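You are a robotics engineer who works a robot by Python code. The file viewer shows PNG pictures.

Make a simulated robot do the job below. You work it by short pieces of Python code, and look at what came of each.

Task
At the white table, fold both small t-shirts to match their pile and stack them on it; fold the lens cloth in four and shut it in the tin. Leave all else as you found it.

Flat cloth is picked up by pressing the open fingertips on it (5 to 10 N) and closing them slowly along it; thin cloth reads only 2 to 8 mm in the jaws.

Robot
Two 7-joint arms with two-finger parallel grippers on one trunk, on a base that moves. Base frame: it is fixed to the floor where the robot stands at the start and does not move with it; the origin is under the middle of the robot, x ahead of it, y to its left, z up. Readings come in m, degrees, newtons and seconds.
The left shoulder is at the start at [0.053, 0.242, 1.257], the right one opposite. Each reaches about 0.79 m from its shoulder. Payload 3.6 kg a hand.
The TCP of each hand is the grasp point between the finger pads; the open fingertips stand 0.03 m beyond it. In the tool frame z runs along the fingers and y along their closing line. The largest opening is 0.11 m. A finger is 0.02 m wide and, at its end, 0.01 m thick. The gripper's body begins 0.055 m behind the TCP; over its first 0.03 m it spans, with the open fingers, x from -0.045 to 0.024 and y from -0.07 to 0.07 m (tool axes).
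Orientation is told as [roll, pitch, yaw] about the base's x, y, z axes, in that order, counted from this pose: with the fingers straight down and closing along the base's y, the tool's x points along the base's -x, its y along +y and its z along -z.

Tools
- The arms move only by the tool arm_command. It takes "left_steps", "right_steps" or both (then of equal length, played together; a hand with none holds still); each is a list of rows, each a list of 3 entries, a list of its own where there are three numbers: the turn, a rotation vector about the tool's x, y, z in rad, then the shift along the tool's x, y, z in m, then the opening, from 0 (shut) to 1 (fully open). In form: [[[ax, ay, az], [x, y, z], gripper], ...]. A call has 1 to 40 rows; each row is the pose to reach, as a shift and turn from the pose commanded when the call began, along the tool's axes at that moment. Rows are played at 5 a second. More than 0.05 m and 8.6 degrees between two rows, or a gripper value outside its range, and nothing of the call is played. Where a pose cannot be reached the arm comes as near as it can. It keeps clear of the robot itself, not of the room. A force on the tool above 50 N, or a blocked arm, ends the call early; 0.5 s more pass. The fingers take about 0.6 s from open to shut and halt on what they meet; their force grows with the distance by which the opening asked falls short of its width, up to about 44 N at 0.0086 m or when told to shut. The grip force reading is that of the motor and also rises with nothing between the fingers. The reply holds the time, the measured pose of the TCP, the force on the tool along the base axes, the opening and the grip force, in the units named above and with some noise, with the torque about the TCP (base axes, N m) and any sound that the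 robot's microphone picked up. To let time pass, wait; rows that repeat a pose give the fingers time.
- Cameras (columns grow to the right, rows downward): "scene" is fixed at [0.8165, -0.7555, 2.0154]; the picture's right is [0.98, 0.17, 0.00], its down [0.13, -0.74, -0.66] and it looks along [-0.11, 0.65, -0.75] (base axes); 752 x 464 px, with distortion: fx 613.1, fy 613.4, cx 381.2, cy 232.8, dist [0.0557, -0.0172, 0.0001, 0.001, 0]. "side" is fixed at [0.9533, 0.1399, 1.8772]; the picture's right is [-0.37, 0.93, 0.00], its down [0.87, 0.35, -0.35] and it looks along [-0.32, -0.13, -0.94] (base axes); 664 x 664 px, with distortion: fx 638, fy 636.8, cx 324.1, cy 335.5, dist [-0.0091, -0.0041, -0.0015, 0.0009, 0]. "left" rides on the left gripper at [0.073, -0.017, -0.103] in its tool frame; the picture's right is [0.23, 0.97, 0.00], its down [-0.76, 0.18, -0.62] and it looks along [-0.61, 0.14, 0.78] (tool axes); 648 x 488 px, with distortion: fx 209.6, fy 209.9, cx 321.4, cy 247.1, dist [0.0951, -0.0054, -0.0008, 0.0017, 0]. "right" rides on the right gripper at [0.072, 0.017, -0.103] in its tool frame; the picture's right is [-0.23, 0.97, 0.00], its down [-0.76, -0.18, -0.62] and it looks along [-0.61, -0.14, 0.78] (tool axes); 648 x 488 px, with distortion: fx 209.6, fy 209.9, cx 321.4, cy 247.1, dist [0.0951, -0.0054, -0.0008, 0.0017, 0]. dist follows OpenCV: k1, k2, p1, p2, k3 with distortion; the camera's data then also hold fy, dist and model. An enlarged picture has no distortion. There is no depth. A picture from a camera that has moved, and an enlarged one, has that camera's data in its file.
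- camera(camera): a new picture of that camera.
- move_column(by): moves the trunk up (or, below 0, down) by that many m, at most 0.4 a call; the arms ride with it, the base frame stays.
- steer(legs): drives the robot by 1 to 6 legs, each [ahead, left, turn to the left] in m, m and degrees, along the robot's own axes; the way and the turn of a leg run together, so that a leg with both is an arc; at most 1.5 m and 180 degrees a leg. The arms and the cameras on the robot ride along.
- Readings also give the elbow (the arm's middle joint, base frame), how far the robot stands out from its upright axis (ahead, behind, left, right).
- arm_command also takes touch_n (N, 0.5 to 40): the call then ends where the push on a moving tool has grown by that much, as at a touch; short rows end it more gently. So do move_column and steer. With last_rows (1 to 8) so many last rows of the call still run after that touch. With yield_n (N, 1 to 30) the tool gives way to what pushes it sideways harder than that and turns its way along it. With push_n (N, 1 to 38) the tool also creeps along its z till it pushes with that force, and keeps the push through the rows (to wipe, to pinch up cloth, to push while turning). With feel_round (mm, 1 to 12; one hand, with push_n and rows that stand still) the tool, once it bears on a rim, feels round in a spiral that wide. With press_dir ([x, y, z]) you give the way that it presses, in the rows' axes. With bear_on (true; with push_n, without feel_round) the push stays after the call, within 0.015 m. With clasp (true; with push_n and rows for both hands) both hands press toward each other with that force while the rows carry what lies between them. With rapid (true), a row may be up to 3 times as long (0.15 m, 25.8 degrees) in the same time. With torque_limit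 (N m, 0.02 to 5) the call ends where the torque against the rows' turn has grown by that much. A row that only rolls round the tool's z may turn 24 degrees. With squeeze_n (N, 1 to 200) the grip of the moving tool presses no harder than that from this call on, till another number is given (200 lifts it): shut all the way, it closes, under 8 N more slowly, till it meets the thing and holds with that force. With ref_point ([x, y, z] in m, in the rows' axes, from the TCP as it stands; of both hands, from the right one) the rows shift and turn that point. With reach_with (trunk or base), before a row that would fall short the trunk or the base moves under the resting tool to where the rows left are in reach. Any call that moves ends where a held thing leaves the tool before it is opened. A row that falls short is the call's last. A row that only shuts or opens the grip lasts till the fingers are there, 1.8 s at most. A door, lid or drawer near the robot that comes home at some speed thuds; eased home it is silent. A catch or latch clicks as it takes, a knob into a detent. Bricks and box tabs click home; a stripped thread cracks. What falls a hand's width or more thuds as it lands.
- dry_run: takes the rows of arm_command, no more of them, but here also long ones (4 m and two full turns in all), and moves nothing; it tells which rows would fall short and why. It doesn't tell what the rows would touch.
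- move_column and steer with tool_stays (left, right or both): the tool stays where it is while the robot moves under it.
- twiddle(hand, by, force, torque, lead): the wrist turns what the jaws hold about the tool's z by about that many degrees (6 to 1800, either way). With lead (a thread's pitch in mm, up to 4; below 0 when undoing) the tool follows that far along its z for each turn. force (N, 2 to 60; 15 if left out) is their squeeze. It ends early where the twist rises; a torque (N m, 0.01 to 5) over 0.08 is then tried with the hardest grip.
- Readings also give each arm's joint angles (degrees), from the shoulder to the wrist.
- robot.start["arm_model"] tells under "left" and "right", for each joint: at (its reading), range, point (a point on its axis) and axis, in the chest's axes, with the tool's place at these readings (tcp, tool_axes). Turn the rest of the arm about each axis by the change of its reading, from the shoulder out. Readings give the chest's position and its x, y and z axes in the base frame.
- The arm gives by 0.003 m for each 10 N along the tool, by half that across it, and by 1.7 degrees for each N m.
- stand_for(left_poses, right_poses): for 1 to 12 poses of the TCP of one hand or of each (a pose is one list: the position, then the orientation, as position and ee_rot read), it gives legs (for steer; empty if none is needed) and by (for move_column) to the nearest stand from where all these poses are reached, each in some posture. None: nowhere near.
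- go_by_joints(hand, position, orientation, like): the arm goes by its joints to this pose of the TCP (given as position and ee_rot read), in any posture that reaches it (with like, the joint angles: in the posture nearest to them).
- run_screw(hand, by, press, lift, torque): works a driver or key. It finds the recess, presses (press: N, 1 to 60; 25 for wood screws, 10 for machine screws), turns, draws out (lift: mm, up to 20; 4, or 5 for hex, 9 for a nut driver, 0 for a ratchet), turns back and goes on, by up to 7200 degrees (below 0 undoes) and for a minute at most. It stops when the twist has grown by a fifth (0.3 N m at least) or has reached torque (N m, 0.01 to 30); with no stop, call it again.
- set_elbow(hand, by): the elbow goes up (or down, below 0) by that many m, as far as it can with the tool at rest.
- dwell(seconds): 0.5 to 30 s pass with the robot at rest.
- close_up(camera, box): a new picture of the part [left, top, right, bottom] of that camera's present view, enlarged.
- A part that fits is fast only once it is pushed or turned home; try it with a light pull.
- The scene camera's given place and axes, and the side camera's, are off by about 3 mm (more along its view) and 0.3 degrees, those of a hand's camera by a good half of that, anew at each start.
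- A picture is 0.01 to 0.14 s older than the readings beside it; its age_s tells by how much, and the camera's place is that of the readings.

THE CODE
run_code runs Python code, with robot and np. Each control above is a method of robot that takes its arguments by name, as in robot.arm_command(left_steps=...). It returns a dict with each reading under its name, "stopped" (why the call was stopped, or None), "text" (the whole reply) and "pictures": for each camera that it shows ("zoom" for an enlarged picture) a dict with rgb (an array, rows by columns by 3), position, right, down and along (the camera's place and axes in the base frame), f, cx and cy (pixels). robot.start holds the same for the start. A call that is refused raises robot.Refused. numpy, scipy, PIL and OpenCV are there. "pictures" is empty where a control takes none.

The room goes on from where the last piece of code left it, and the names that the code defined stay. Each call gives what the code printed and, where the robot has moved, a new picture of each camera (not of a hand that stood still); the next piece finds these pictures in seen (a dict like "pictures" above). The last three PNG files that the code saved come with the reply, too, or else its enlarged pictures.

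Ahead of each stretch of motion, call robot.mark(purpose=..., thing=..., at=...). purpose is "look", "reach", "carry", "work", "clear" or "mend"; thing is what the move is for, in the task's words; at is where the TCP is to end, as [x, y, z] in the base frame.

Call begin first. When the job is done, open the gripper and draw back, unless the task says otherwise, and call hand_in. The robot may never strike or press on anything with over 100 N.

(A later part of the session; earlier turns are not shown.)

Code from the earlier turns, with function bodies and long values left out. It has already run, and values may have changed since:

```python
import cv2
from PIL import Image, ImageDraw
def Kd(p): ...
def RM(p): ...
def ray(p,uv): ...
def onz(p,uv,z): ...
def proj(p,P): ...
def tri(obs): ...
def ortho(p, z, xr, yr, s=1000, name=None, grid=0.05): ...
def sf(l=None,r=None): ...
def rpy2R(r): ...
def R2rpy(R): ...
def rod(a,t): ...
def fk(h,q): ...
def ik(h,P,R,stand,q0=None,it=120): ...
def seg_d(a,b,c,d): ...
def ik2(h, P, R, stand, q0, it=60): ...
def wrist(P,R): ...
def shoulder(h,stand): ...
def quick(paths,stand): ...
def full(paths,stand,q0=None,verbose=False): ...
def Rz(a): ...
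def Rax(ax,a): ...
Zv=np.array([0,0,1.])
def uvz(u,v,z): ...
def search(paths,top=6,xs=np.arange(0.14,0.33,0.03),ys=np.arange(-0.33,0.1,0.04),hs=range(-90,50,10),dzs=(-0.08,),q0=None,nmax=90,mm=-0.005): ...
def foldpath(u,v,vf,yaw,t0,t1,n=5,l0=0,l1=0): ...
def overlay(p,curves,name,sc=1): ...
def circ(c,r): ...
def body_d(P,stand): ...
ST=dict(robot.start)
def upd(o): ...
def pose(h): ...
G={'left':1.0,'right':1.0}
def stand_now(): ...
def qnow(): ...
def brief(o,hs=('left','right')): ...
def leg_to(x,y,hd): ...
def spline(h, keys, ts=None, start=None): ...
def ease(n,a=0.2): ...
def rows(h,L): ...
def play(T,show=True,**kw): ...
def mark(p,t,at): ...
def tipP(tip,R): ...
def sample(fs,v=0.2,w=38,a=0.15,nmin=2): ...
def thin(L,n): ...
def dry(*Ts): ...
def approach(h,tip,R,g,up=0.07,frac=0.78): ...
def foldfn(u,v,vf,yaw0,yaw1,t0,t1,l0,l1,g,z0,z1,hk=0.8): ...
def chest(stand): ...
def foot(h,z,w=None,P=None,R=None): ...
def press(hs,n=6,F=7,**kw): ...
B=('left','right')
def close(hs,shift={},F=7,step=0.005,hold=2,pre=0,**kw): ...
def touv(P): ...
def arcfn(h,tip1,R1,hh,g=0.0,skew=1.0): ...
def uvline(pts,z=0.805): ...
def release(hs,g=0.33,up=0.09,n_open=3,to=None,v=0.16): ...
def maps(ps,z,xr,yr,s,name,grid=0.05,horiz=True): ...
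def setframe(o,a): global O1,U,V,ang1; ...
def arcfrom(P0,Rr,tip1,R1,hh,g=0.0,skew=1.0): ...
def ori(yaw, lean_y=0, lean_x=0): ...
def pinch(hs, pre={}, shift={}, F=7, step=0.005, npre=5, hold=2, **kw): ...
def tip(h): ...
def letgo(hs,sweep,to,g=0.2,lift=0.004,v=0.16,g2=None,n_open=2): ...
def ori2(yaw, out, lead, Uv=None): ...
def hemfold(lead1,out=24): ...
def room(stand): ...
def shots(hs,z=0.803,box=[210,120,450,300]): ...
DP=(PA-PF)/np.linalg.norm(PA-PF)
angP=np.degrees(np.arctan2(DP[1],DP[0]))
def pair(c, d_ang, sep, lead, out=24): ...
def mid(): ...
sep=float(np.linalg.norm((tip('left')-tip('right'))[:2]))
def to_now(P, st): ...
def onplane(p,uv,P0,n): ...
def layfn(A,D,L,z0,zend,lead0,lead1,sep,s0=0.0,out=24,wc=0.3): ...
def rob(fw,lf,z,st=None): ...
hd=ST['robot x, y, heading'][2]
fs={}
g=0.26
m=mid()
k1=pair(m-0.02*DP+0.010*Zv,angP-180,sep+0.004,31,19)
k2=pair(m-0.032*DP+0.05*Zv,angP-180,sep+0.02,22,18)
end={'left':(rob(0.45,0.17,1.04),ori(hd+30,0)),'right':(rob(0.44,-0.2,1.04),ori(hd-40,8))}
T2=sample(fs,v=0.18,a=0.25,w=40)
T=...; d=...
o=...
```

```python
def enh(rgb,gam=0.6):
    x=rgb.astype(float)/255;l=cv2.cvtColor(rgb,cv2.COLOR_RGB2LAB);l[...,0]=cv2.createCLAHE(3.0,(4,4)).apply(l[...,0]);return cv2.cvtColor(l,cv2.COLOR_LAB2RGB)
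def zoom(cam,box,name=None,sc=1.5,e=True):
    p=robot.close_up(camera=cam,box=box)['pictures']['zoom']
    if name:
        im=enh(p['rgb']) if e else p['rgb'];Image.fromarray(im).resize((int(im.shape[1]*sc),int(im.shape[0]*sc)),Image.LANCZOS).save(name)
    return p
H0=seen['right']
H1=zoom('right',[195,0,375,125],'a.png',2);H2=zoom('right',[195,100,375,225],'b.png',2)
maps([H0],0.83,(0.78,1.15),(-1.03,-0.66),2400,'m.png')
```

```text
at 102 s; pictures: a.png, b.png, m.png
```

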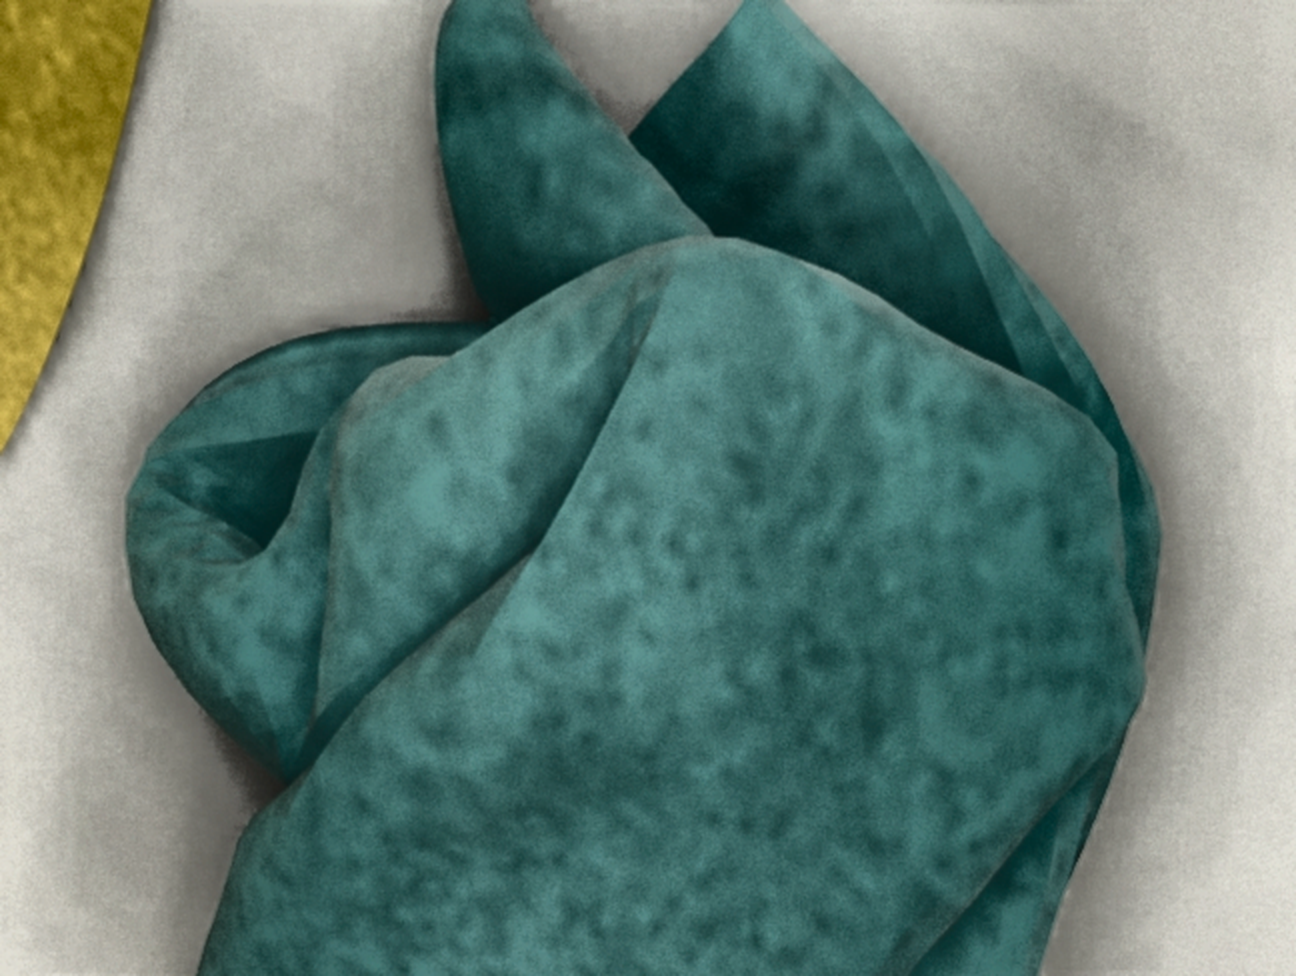

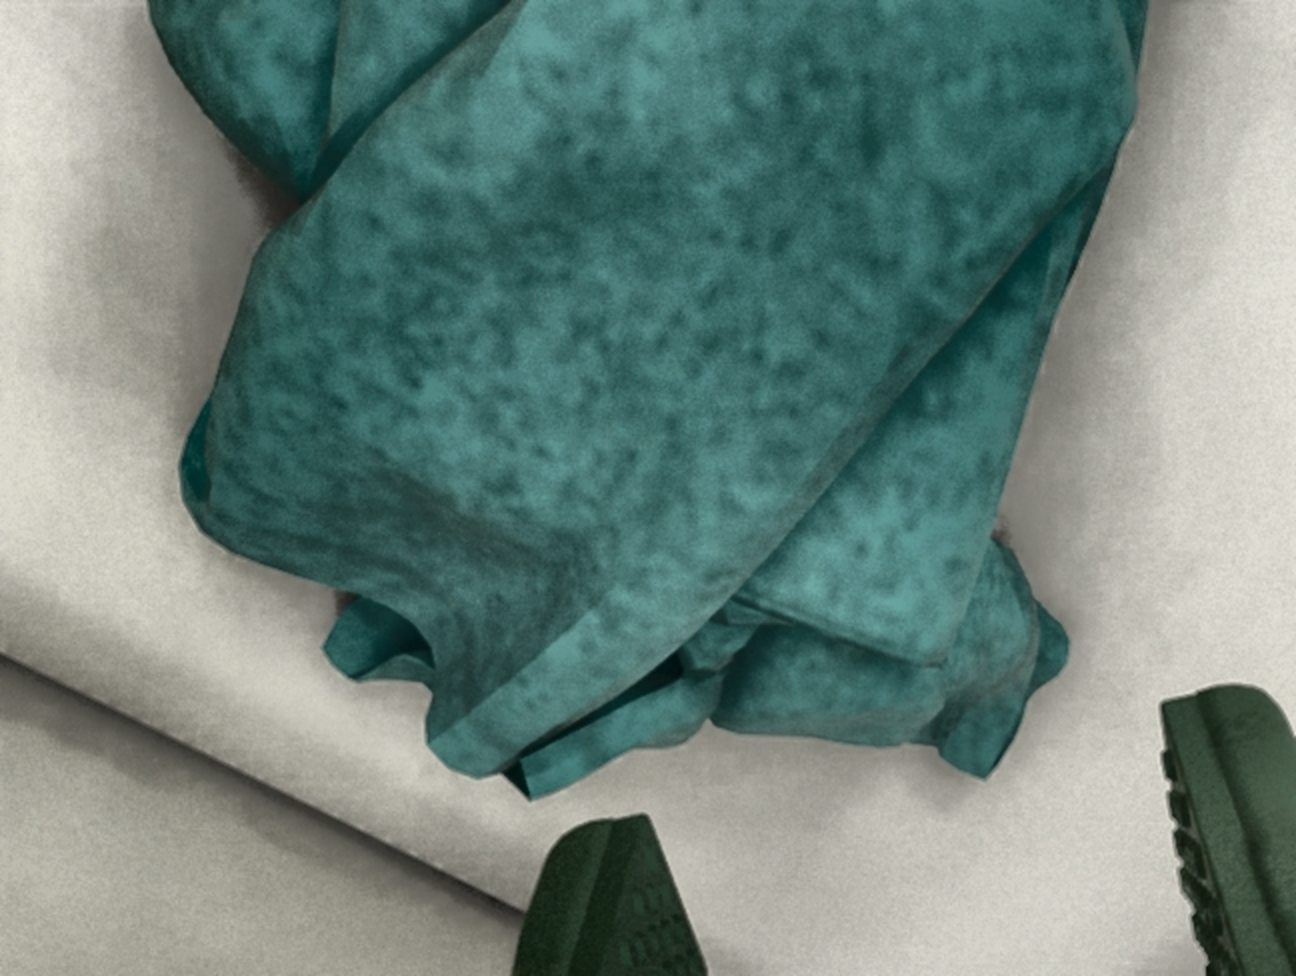

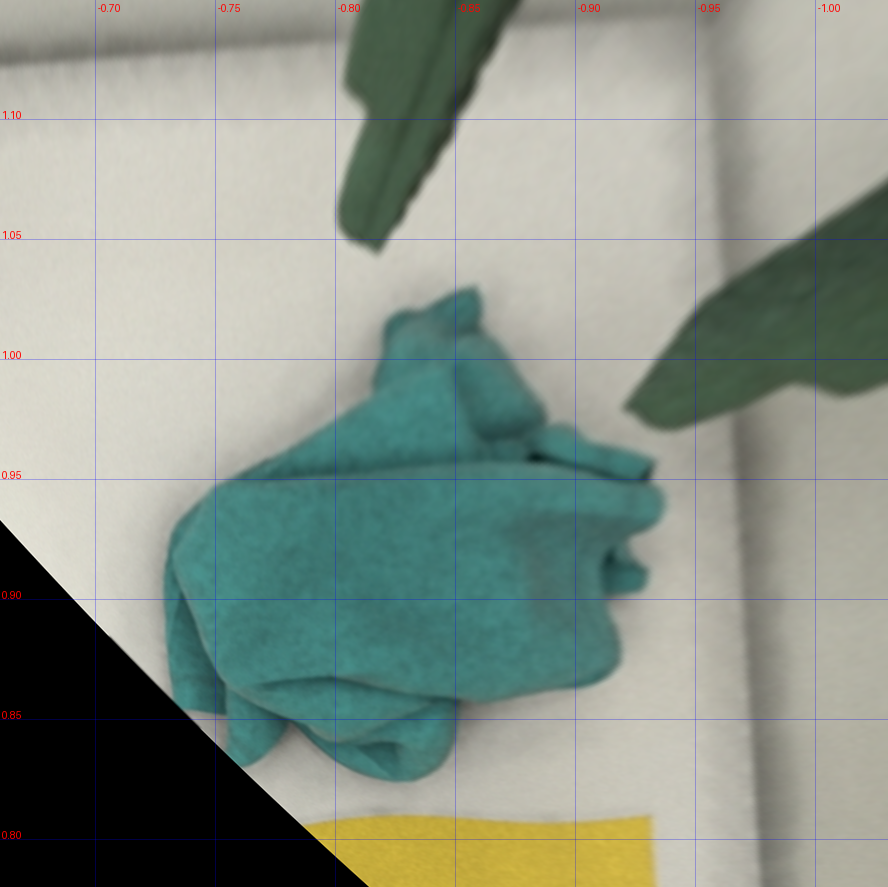

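```python
print('wall',onz(H0,(165,165),0.80),onz(H0,(335,255),0.80),onz(H0,(20,100),0.80))
R=ori(-50,24)
T=sample({'right':spline('right',[(tipP([0.895,-0.865,0.935],R),R,0.4)])},v=0.15)
R2=ori(-50,26)
d=dry(T,{'right':[(tipP([0.912,-0.895,0.86],R2),R2,0.4),(tipP([0.915,-0.90,0.83],R2),R2,0.4)]})
if 'every row' in d['text']:
    mark('reach','teal t-shirt, collar',T['right'][-1][0]);o=play(T)
    H3=zoom('right',[200,40,440,220],'a.png',2)
```

```text
wall [ 0.8188 -0.9912  0.8   ] [ 1.1762 -0.9787  0.8   ] [ 0.6989 -1.0109  0.8   ]
dry [4, 2] : every row is in reach
t 103.0 stopped None base [0.3195, -0.2561, 1.0] chest [0.3661, -0.256, 1.2087]
  right [0.8874, -0.8563, 0.963] [0.0, -24.1, -49.7] F [-0.6, 0.0, 0.9] w 0.0437 gf 0.0 q [102.5, 63.2, -113.6, 62.7, -118.9, 69.8, -142.8]
  > right joints allow a turn about the tool's z of: [320.0, -30.0]
at 103 s; pictures: scene, right, side, a.png
```

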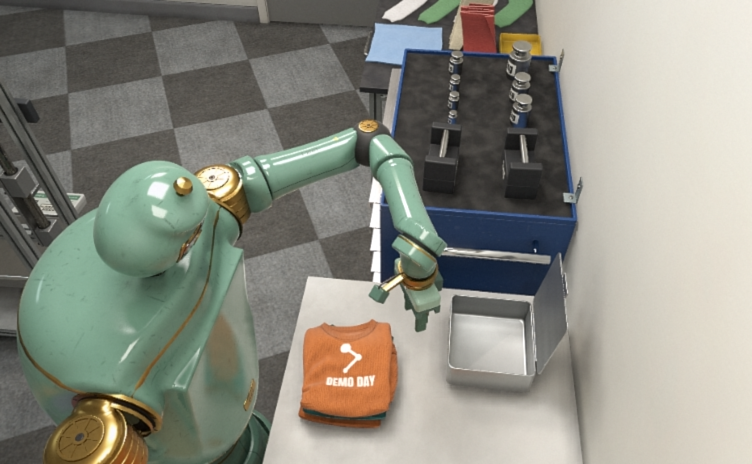

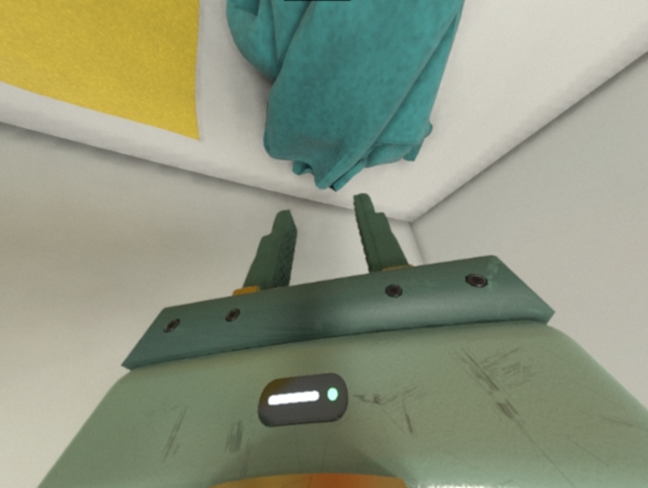

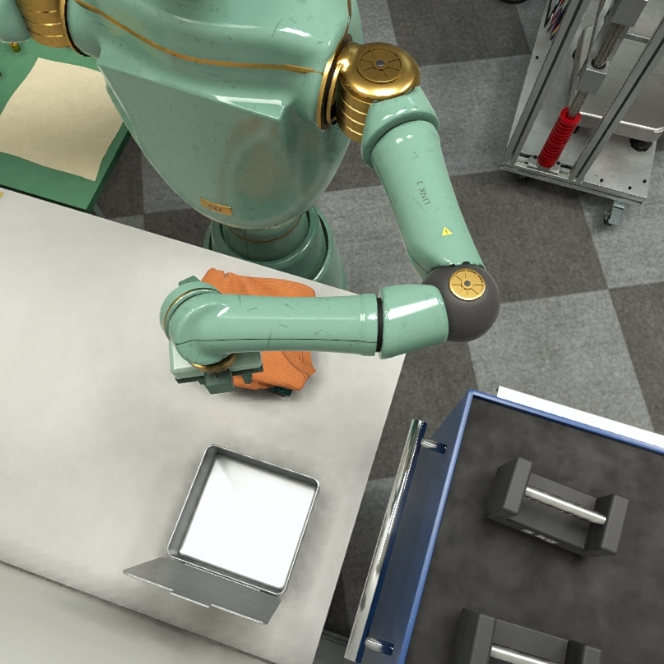

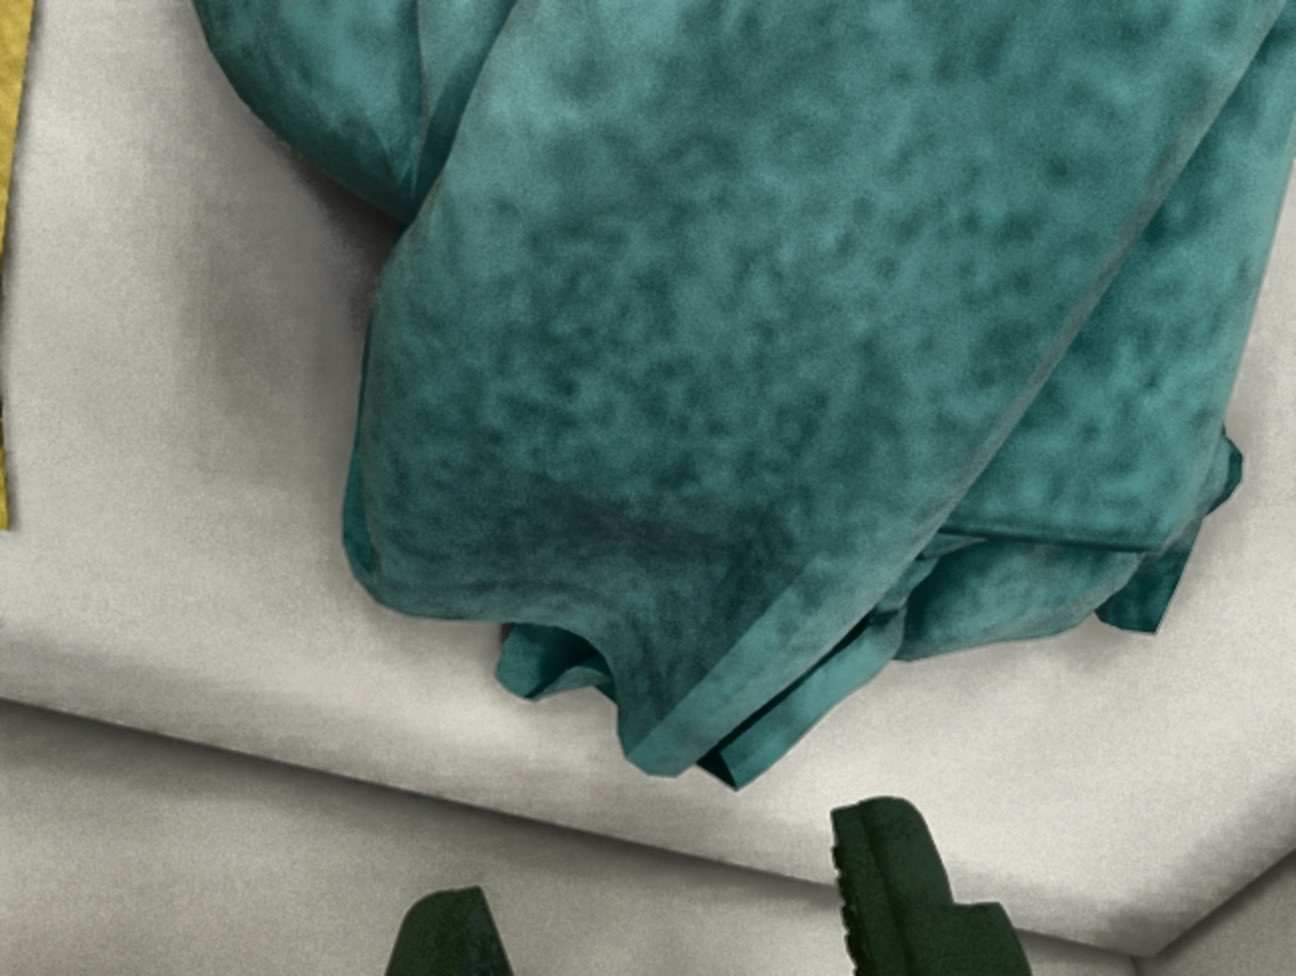

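```python
for n,a_,b_ in [('tip',(430,742),(628,757)),('tip2',(530,798),(738,790)),('leftc',(205,527),(375,595)),('low',(355,682),(530,698)),('corner',(940,663),(1150,550)),('far',(988,778),(1157,632)),('notch',(297,778-0),(410,215))][:6]:
    print(n,tri([(H2,np.array(a_)/2),(H3,np.array(b_)/2)]))
def planesweep(pa,pb,xr,yr,zs,s=1000,win=15):
    C=[]
    for z_ in zs:
        A=np.array(ortho(pa,z_,xr,yr,s=s,grid=0).convert('L'),float);Bm=np.array(ortho(pb,z_,xr,yr,s=s,grid=0).convert('L'),float)
        hp=lambda I:cv2.GaussianBlur(I,(0,0),0.8)-cv2.GaussianBlur(I,(0,0),4)
        A=hp(A);Bm=hp(Bm);f=lambda I:cv2.blur(I,(win,win))
        C.append(f(A*Bm)/np.sqrt(f(A*A)*f(Bm*Bm)+1e-6))
    C=np.array(C);return np.array(zs)[C.argmax(0)],C.max(0)
Zm,Cm=planesweep(H2,H3,(0.84,1.0),(-0.96,-0.80),np.arange(0.80,0.90,0.002))
for x in np.arange(0.96,0.865,-0.01):
    print(round(x,2),' '.join(('%.3f'%Zm[int((1-x)*1000),int((-0.8-y)*1000)]) if Cm[int((1-x)*1000),int((-0.8-y)*1000)]>0.6 else '  -  ' for y in np.arange(-0.83,-0.945,-0.01)))
maps([H2,H3],0.835,(0.84,1.0),(-0.96,-0.80),4000,'m.png',grid=0.02)
```

```text
tip (array([ 0.9249, -0.9145,  0.8554]), [0.0007, 0.0007])
tip2 (array([ 0.9424, -0.9032,  0.868 ]), [0.0004, 0.0004])
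leftc (array([ 0.8769, -0.9321,  0.8114]), [0.0007, 0.0007])
low (array([ 0.9198, -0.949 ,  0.8076]), [0.0004, 0.0004])
corner (array([ 0.9879, -0.8337,  0.8538]), [0.0014, 0.0014])
far (array([ 1.0427, -0.8658,  0.8159]), [0.0002, 0.0002])
0.96 0.866 0.860 0.896 0.850 0.888 0.872 0.860   -     -     -   0.898 0.896
0.95 0.866 0.862   -   0.898 0.858 0.856 0.860 0.862 0.858 0.850 0.848 0.898
0.94 0.868 0.864 0.864 0.862 0.860 0.860 0.860 0.860 0.856 0.858 0.888 0.882
0.93 0.866 0.866 0.870 0.868 0.864 0.862 0.860 0.856 0.852 0.842 0.838 0.884
0.92 0.864 0.864 0.862 0.856 0.854 0.850 0.836 0.834 0.820 0.846 0.840 0.828
0.91 0.860 0.856 0.856 0.854 0.852 0.844 0.834 0.834 0.820 0.854 0.842 0.830
0.9 0.852 0.850 0.850 0.850 0.850 0.840 0.848 0.834 0.868 0.854 0.840 0.828
0.89 0.850 0.850 0.848 0.848 0.846 0.842 0.844 0.836 0.830 0.830 0.828 0.816
0.88 0.850 0.846 0.844 0.840 0.840 0.840 0.854 0.844 0.832 0.842 0.828 0.816
0.87 0.852 0.844 0.842 0.842 0.838 0.828 0.880 0.868 0.854 0.802 0.800 0.816
at 103 s; pictures: m.png
```

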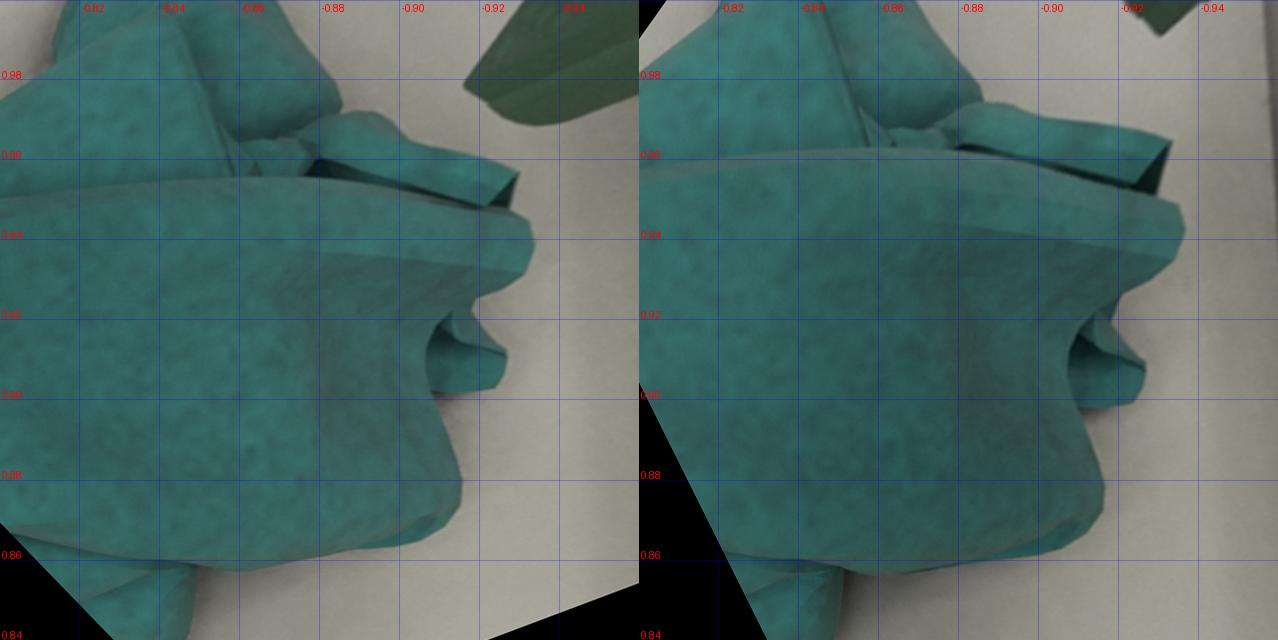

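```python
R=ori(-68,27);g=0.036/0.11
tg=np.array([0.923,-0.900,0.834])
P=tipP(tg,R)
T=sample({'right':spline('right',[(P-0.055*R[:,2],R,g),(P,R,g)],[0.55,1])},v=0.09)
d=dry(T)
if 'every row' in d['text']:
    mark('reach','teal t-shirt, edge',P);o=play(T)
    H4=zoom('right',[200,100,440,280],'a.png',1.5)
```

```text
dry [8] : right hand would fall short: row 7, 8 (row 7: the arm is stretched; short by 0.003 m and 0.0 degrees; the last pose is in reach with the trunk moved by -0.1 m; with reach_with the robot looks for a place from which the rows are in reach)
at 103 s; pictures: scene, side
```

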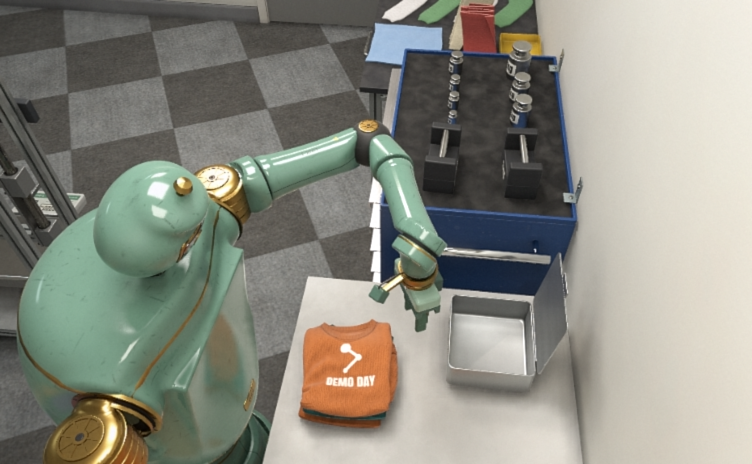

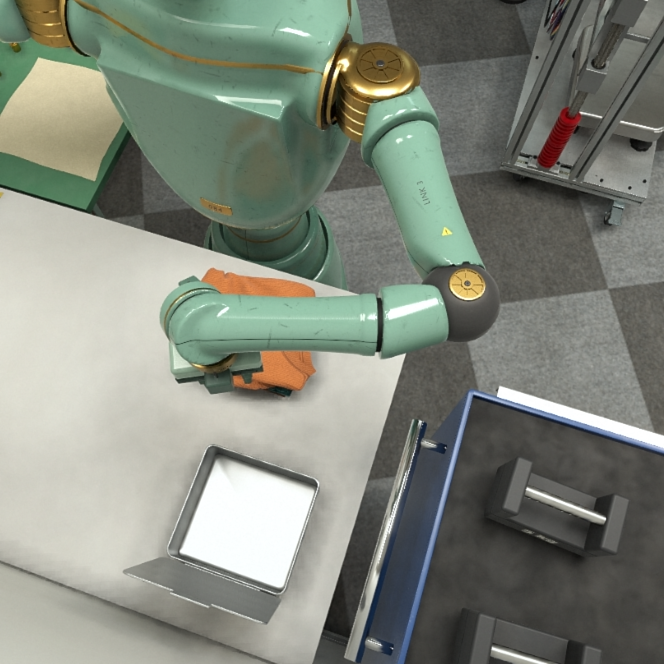

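```python
R=ori(-68,27,-8);P=tipP(tg,R)
T=sample({'right':spline('right',[(P-0.055*R[:,2],R,g),(P,R,g)],[0.55,1])},v=0.09)
d=dry(T)
if 'every row' in d['text']:
    mark('reach','teal t-shirt, edge',P);o=play(T)
    H4=zoom('right',[200,100,440,280],'a.png',1.5)
```

```text
dry [8] : every row is in reach
t 105.0 stopped None base [0.3195, -0.2561, 1.0] chest [0.366, -0.2557, 1.2087]
  right [0.9143, -0.8885, 0.8605] [8.7, -26.5, -71.8] F [-0.4, 0.3, 0.9] w 0.0356 gf 0.1 q [80.3, 46.3, -103.8, 27.6, -106.4, 53.2, -132.6]
  > right joints allow a turn about the tool's z of: [300.0, -40.0]
at 105 s; pictures: scene, right, side, a.png
```

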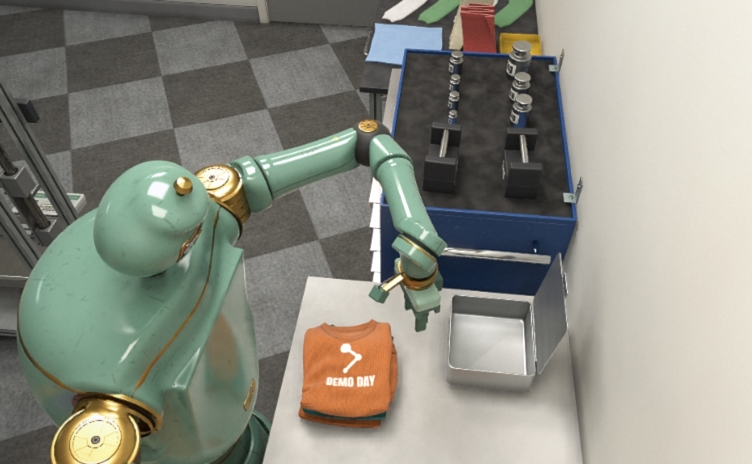

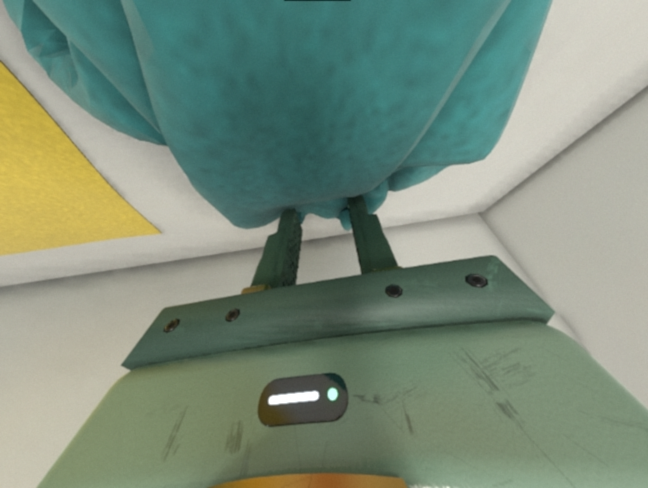

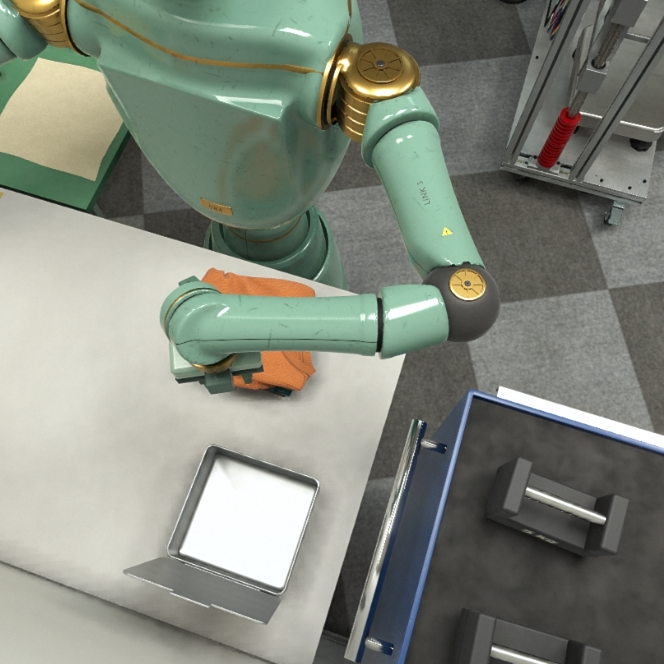

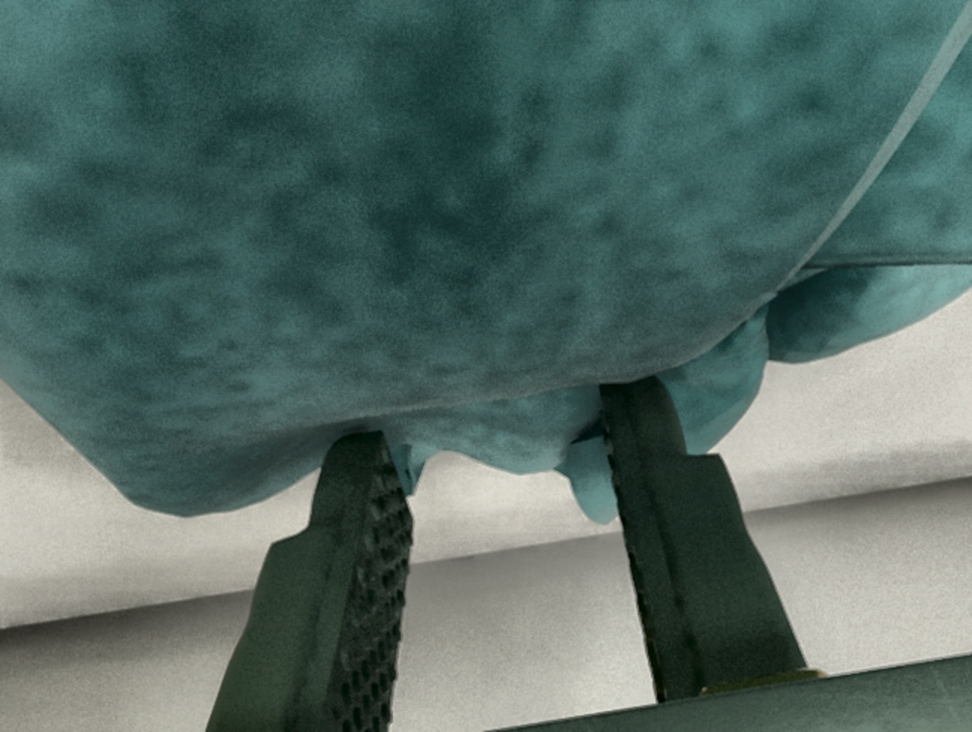

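```python
R=ori(-62,34,-3);P=tipP([0.919,-0.899,0.818],R)
T=sample({'right':spline('right',[(P,R,g)])},v=0.05,w=20)
d=dry(T,{'right':[(P+0.014*R[:,2],R,g)]})
if 'every row' in d['text']:
    mark('work','pinch the teal t-shirt at its edge',P);o=play(T)
    o=pinch(['right'],npre=5,F=6,hold=3)
    H4=zoom('right',[200,100,440,280],'a.png',1.5)
```

```text
dry [3, 1] : every row is in reach
t 106.0 stopped None base [0.3195, -0.2561, 1.0] chest [0.3659, -0.2555, 1.2088]
  right [0.9101, -0.8854, 0.8434] [4.1, -34.2, -64.5] F [0.1, -0.2, 2.7] w 0.0358 gf 0.7 q [80.3, 48.3, -110.4, 37.1, -118.2, 47.7, -119.1]
  > right joints allow a turn about the tool's z of: [300.0, -50.0]
t 111.9 stopped None base [0.3195, -0.2561, 1.0] chest [0.3655, -0.2552, 1.2089]
  right [0.9131, -0.8898, 0.837] [4.1, -34.4, -64.5] F [-1.0, 1.1, 6.3] w 0.002 gf 44.4 q [77.8, 45.3, -108.3, 30.1, -114.5, 46.1, -123.7]
  > right joints allow a turn about the tool's z of: [300.0, -50.0]
at 112 s; pictures: scene, right, side, a.png
```

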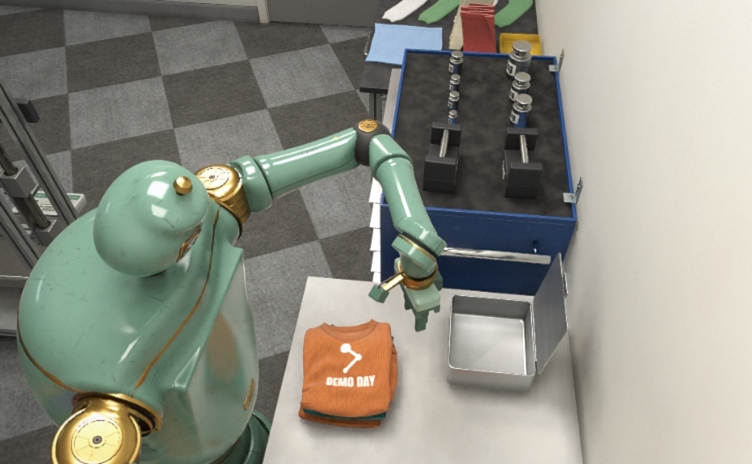

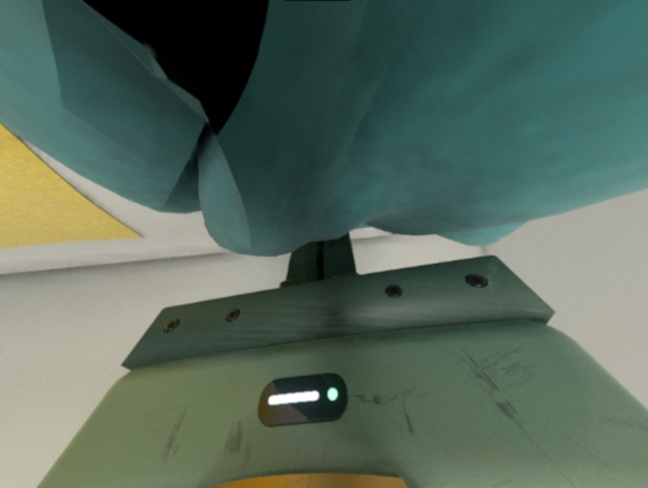

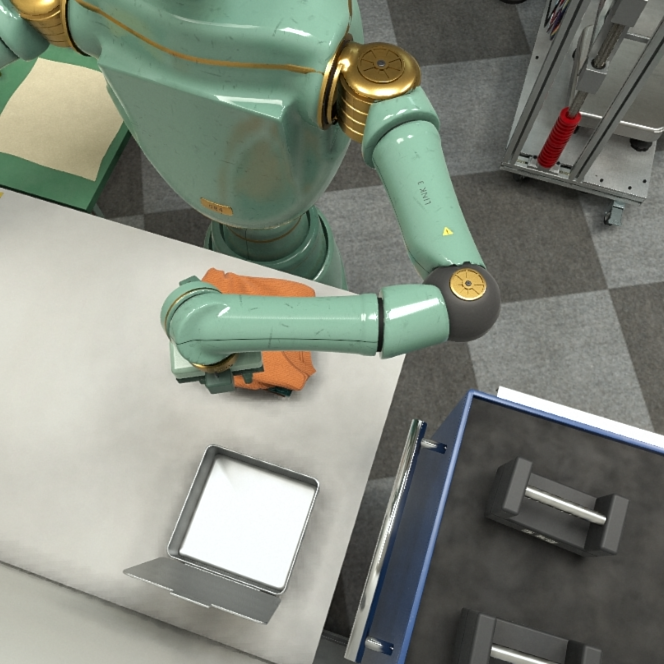

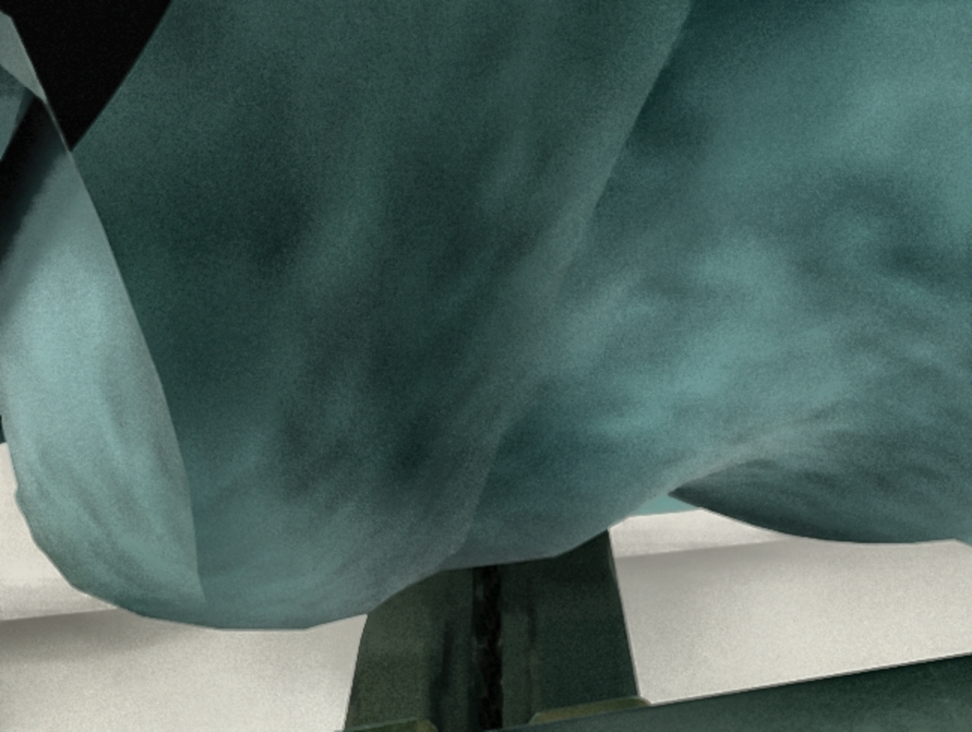

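```python
ks=[([0.918,-0.885,0.92],ori(-60,28,-3)),([0.915,-0.78,1.12],ori(-55,26)),([0.885,-0.58,1.31],ori(-42,26)),([0.81,-0.36,1.36],ori(-25,22))]
T=sample({'right':spline('right',[(tipP(p,R),R,0) for p,R in ks],[0.12,0.4,0.72,1])},v=0.2)
d=dry(T)
if 'every row' in d['text']:
    mark('carry','teal t-shirt',T['right'][-1][0]);o=play(T);robot.camera(camera='left')
```

```text
dry [24] : every row is in reach
t 117.2 stopped None base [0.3195, -0.2561, 1.0] chest [0.3661, -0.2557, 1.2086]
  right [0.8031, -0.3547, 1.386] [-0.1, -21.7, -25.0] F [-0.4, 0.0, -0.4] w 0.002 gf 44.0 q [151.8, 13.3, -105.9, 68.8, -109.4, 130.4, -151.4]
  > right joints allow a turn about the tool's z of: [340.0, -20.0]
at 117 s; pictures: scene, right, side
```

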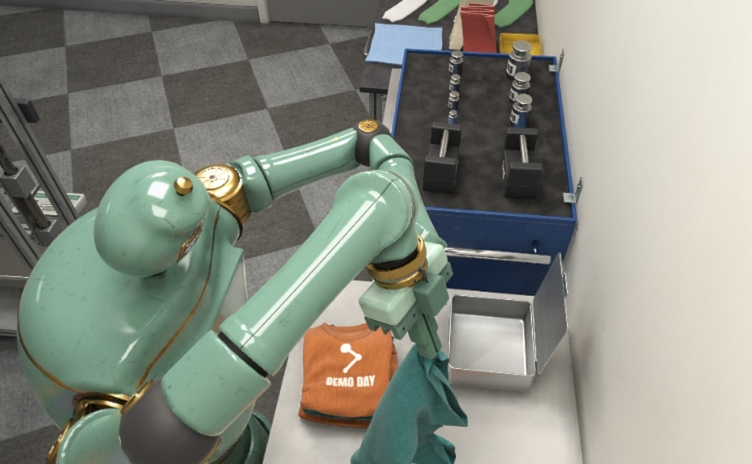

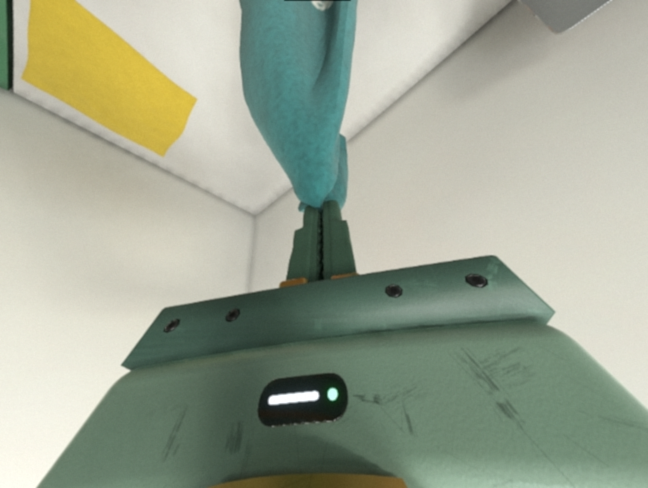

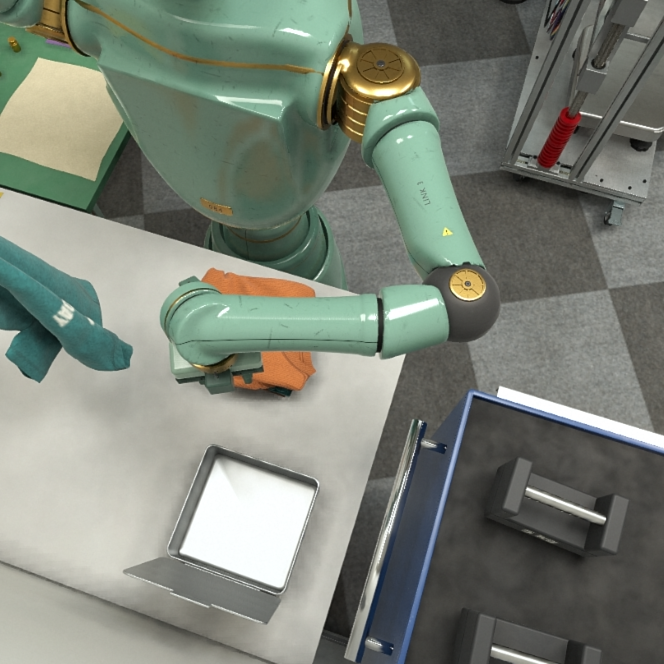

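```python
Za=zoom('side',[0,220,180,400],'a.png',1.5);Zb=zoom('scene',[330,320,500,464],'b.png',1.5);Zc=zoom('right',[180,0,440,230],'c.png',1.5)
for z_ in (0.85,0.9,0.95,1.0):print(z_,onz(seen['side'],(128,355),z_),onz(seen['side'],(38,378),z_))
```

```text
0.85 [ 0.7561 -0.2995  0.85  ] [ 0.8494 -0.4209  0.85  ]
0.9 [ 0.7657 -0.2781  0.9   ] [ 0.8545 -0.3936  0.9   ]
0.95 [ 0.7753 -0.2567  0.95  ] [ 0.8595 -0.3663  0.95  ]
1.0 [ 0.7849 -0.2353  1.    ] [ 0.8646 -0.339   1.    ]
at 120 s; pictures: a.png, b.png, c.png
```

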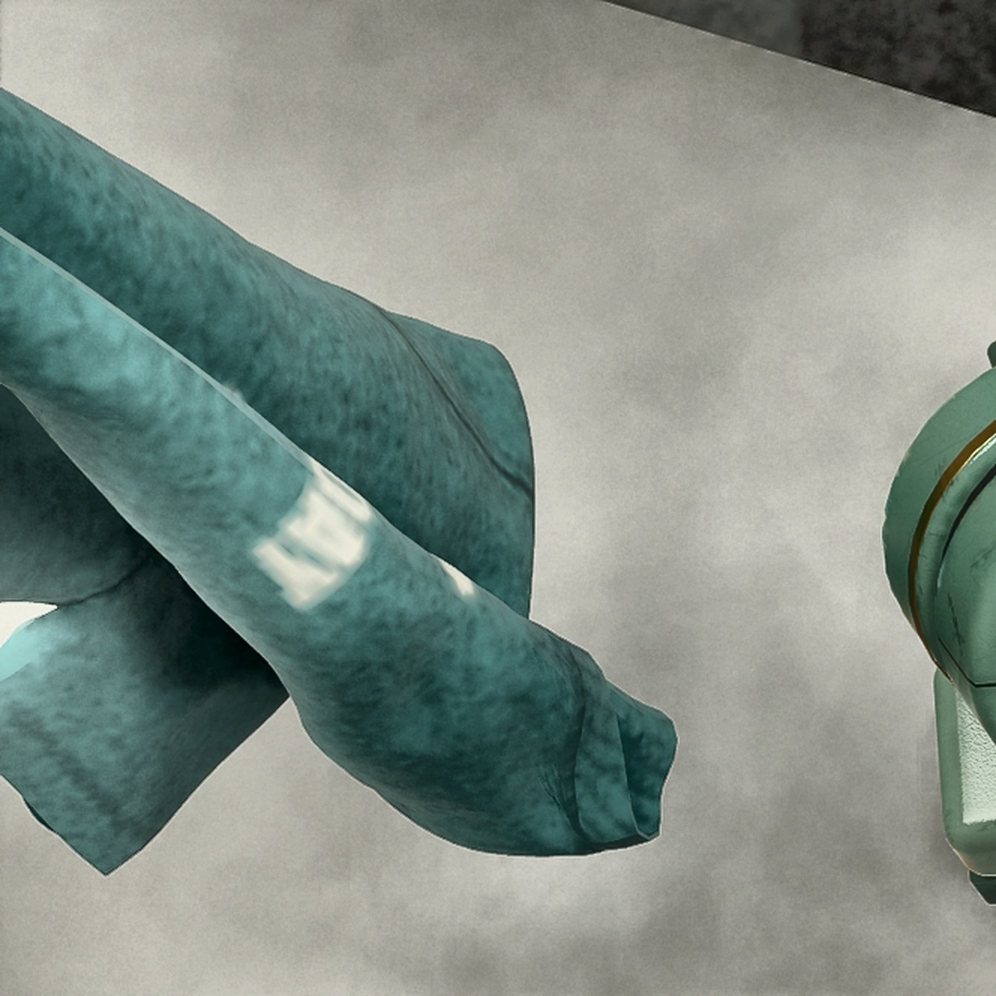

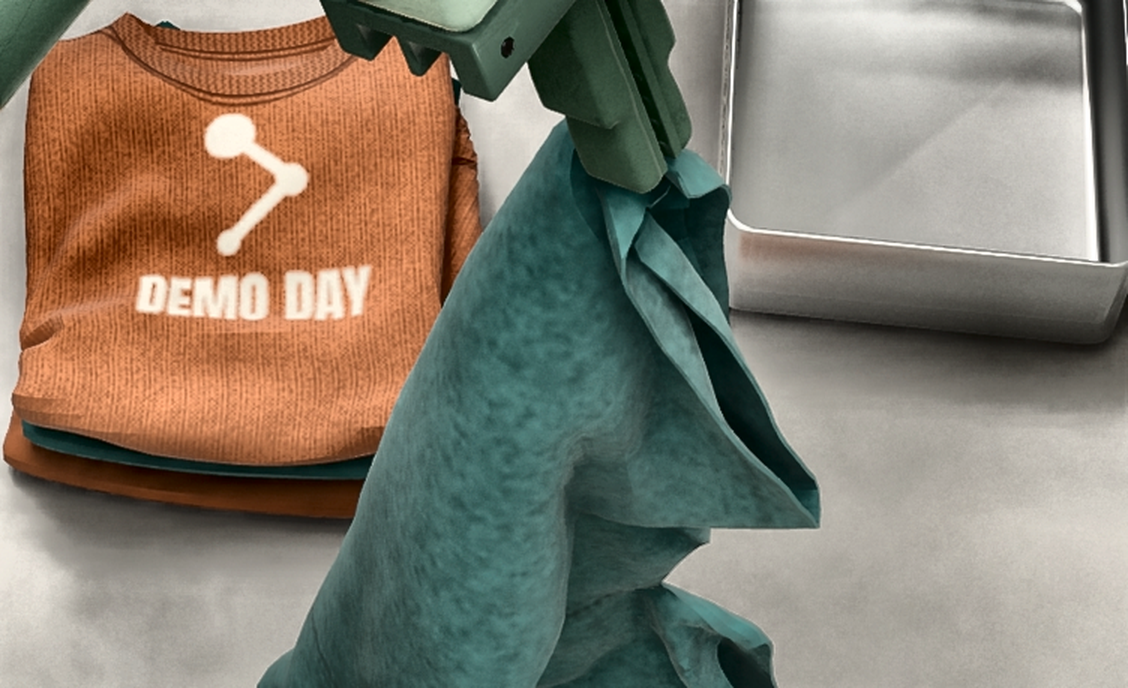

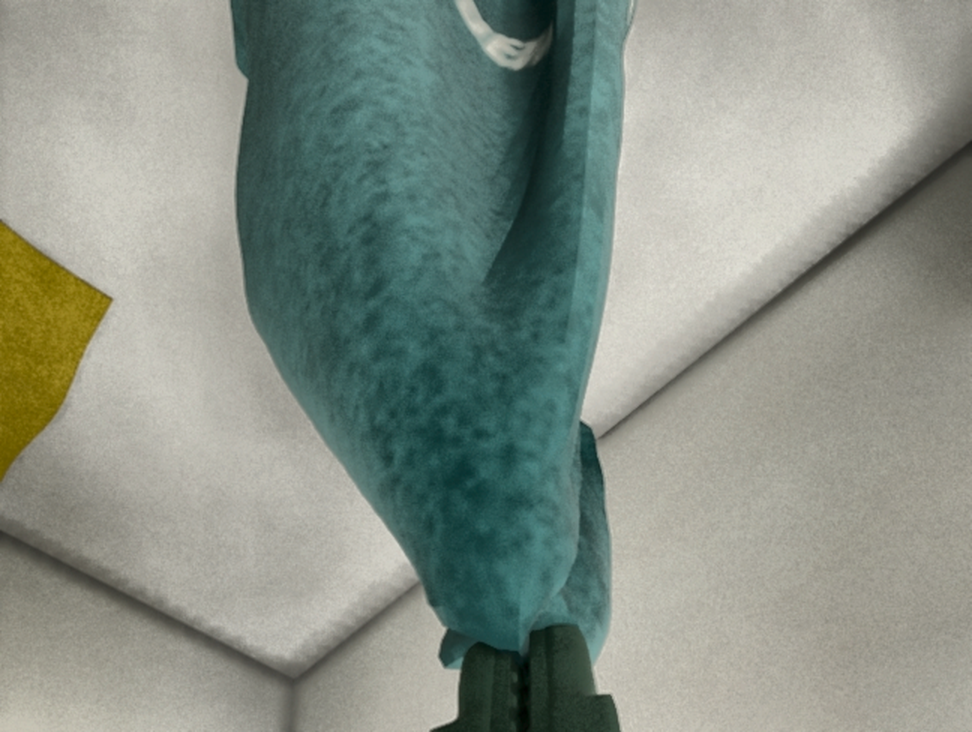

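```python
ks=[([0.91,-0.43,1.33],ori(-18,32)),([0.965,-0.445,1.26],ori(-16,38)),([0.91,-0.445,1.16],ori(-15,33)),([0.80,-0.445,1.03],ori(-14,24)),([0.70,-0.445,0.92],ori(-12,14)),([0.625,-0.445,0.845],ori(-10,6))]
T=sample({'right':spline('right',[(tipP(p,R),R,0) for p,R in ks],[0.17,0.32,0.46,0.66,0.85,1])},v=0.17)
d=dry(T)
if 'every row' in d['text']:
    mark('carry','teal t-shirt',T['right'][-1][0]);o=play(T)
```

```text
dry [25] : every row is in reach
t 128.0 stopped None base [0.3195, -0.2561, 1.0] chest [0.366, -0.2559, 1.2084]
  right [0.6217, -0.4458, 0.874] [0.1, -6.0, -10.0] F [0.2, 0.1, 0.1] w 0.002 gf 43.8 q [92.5, 48.6, -121.6, 139.9, -151.5, 86.5, -94.9]
  > right joints allow a turn about the tool's z of: [290.0, -100.0]
at 128 s; pictures: scene, right, side
```

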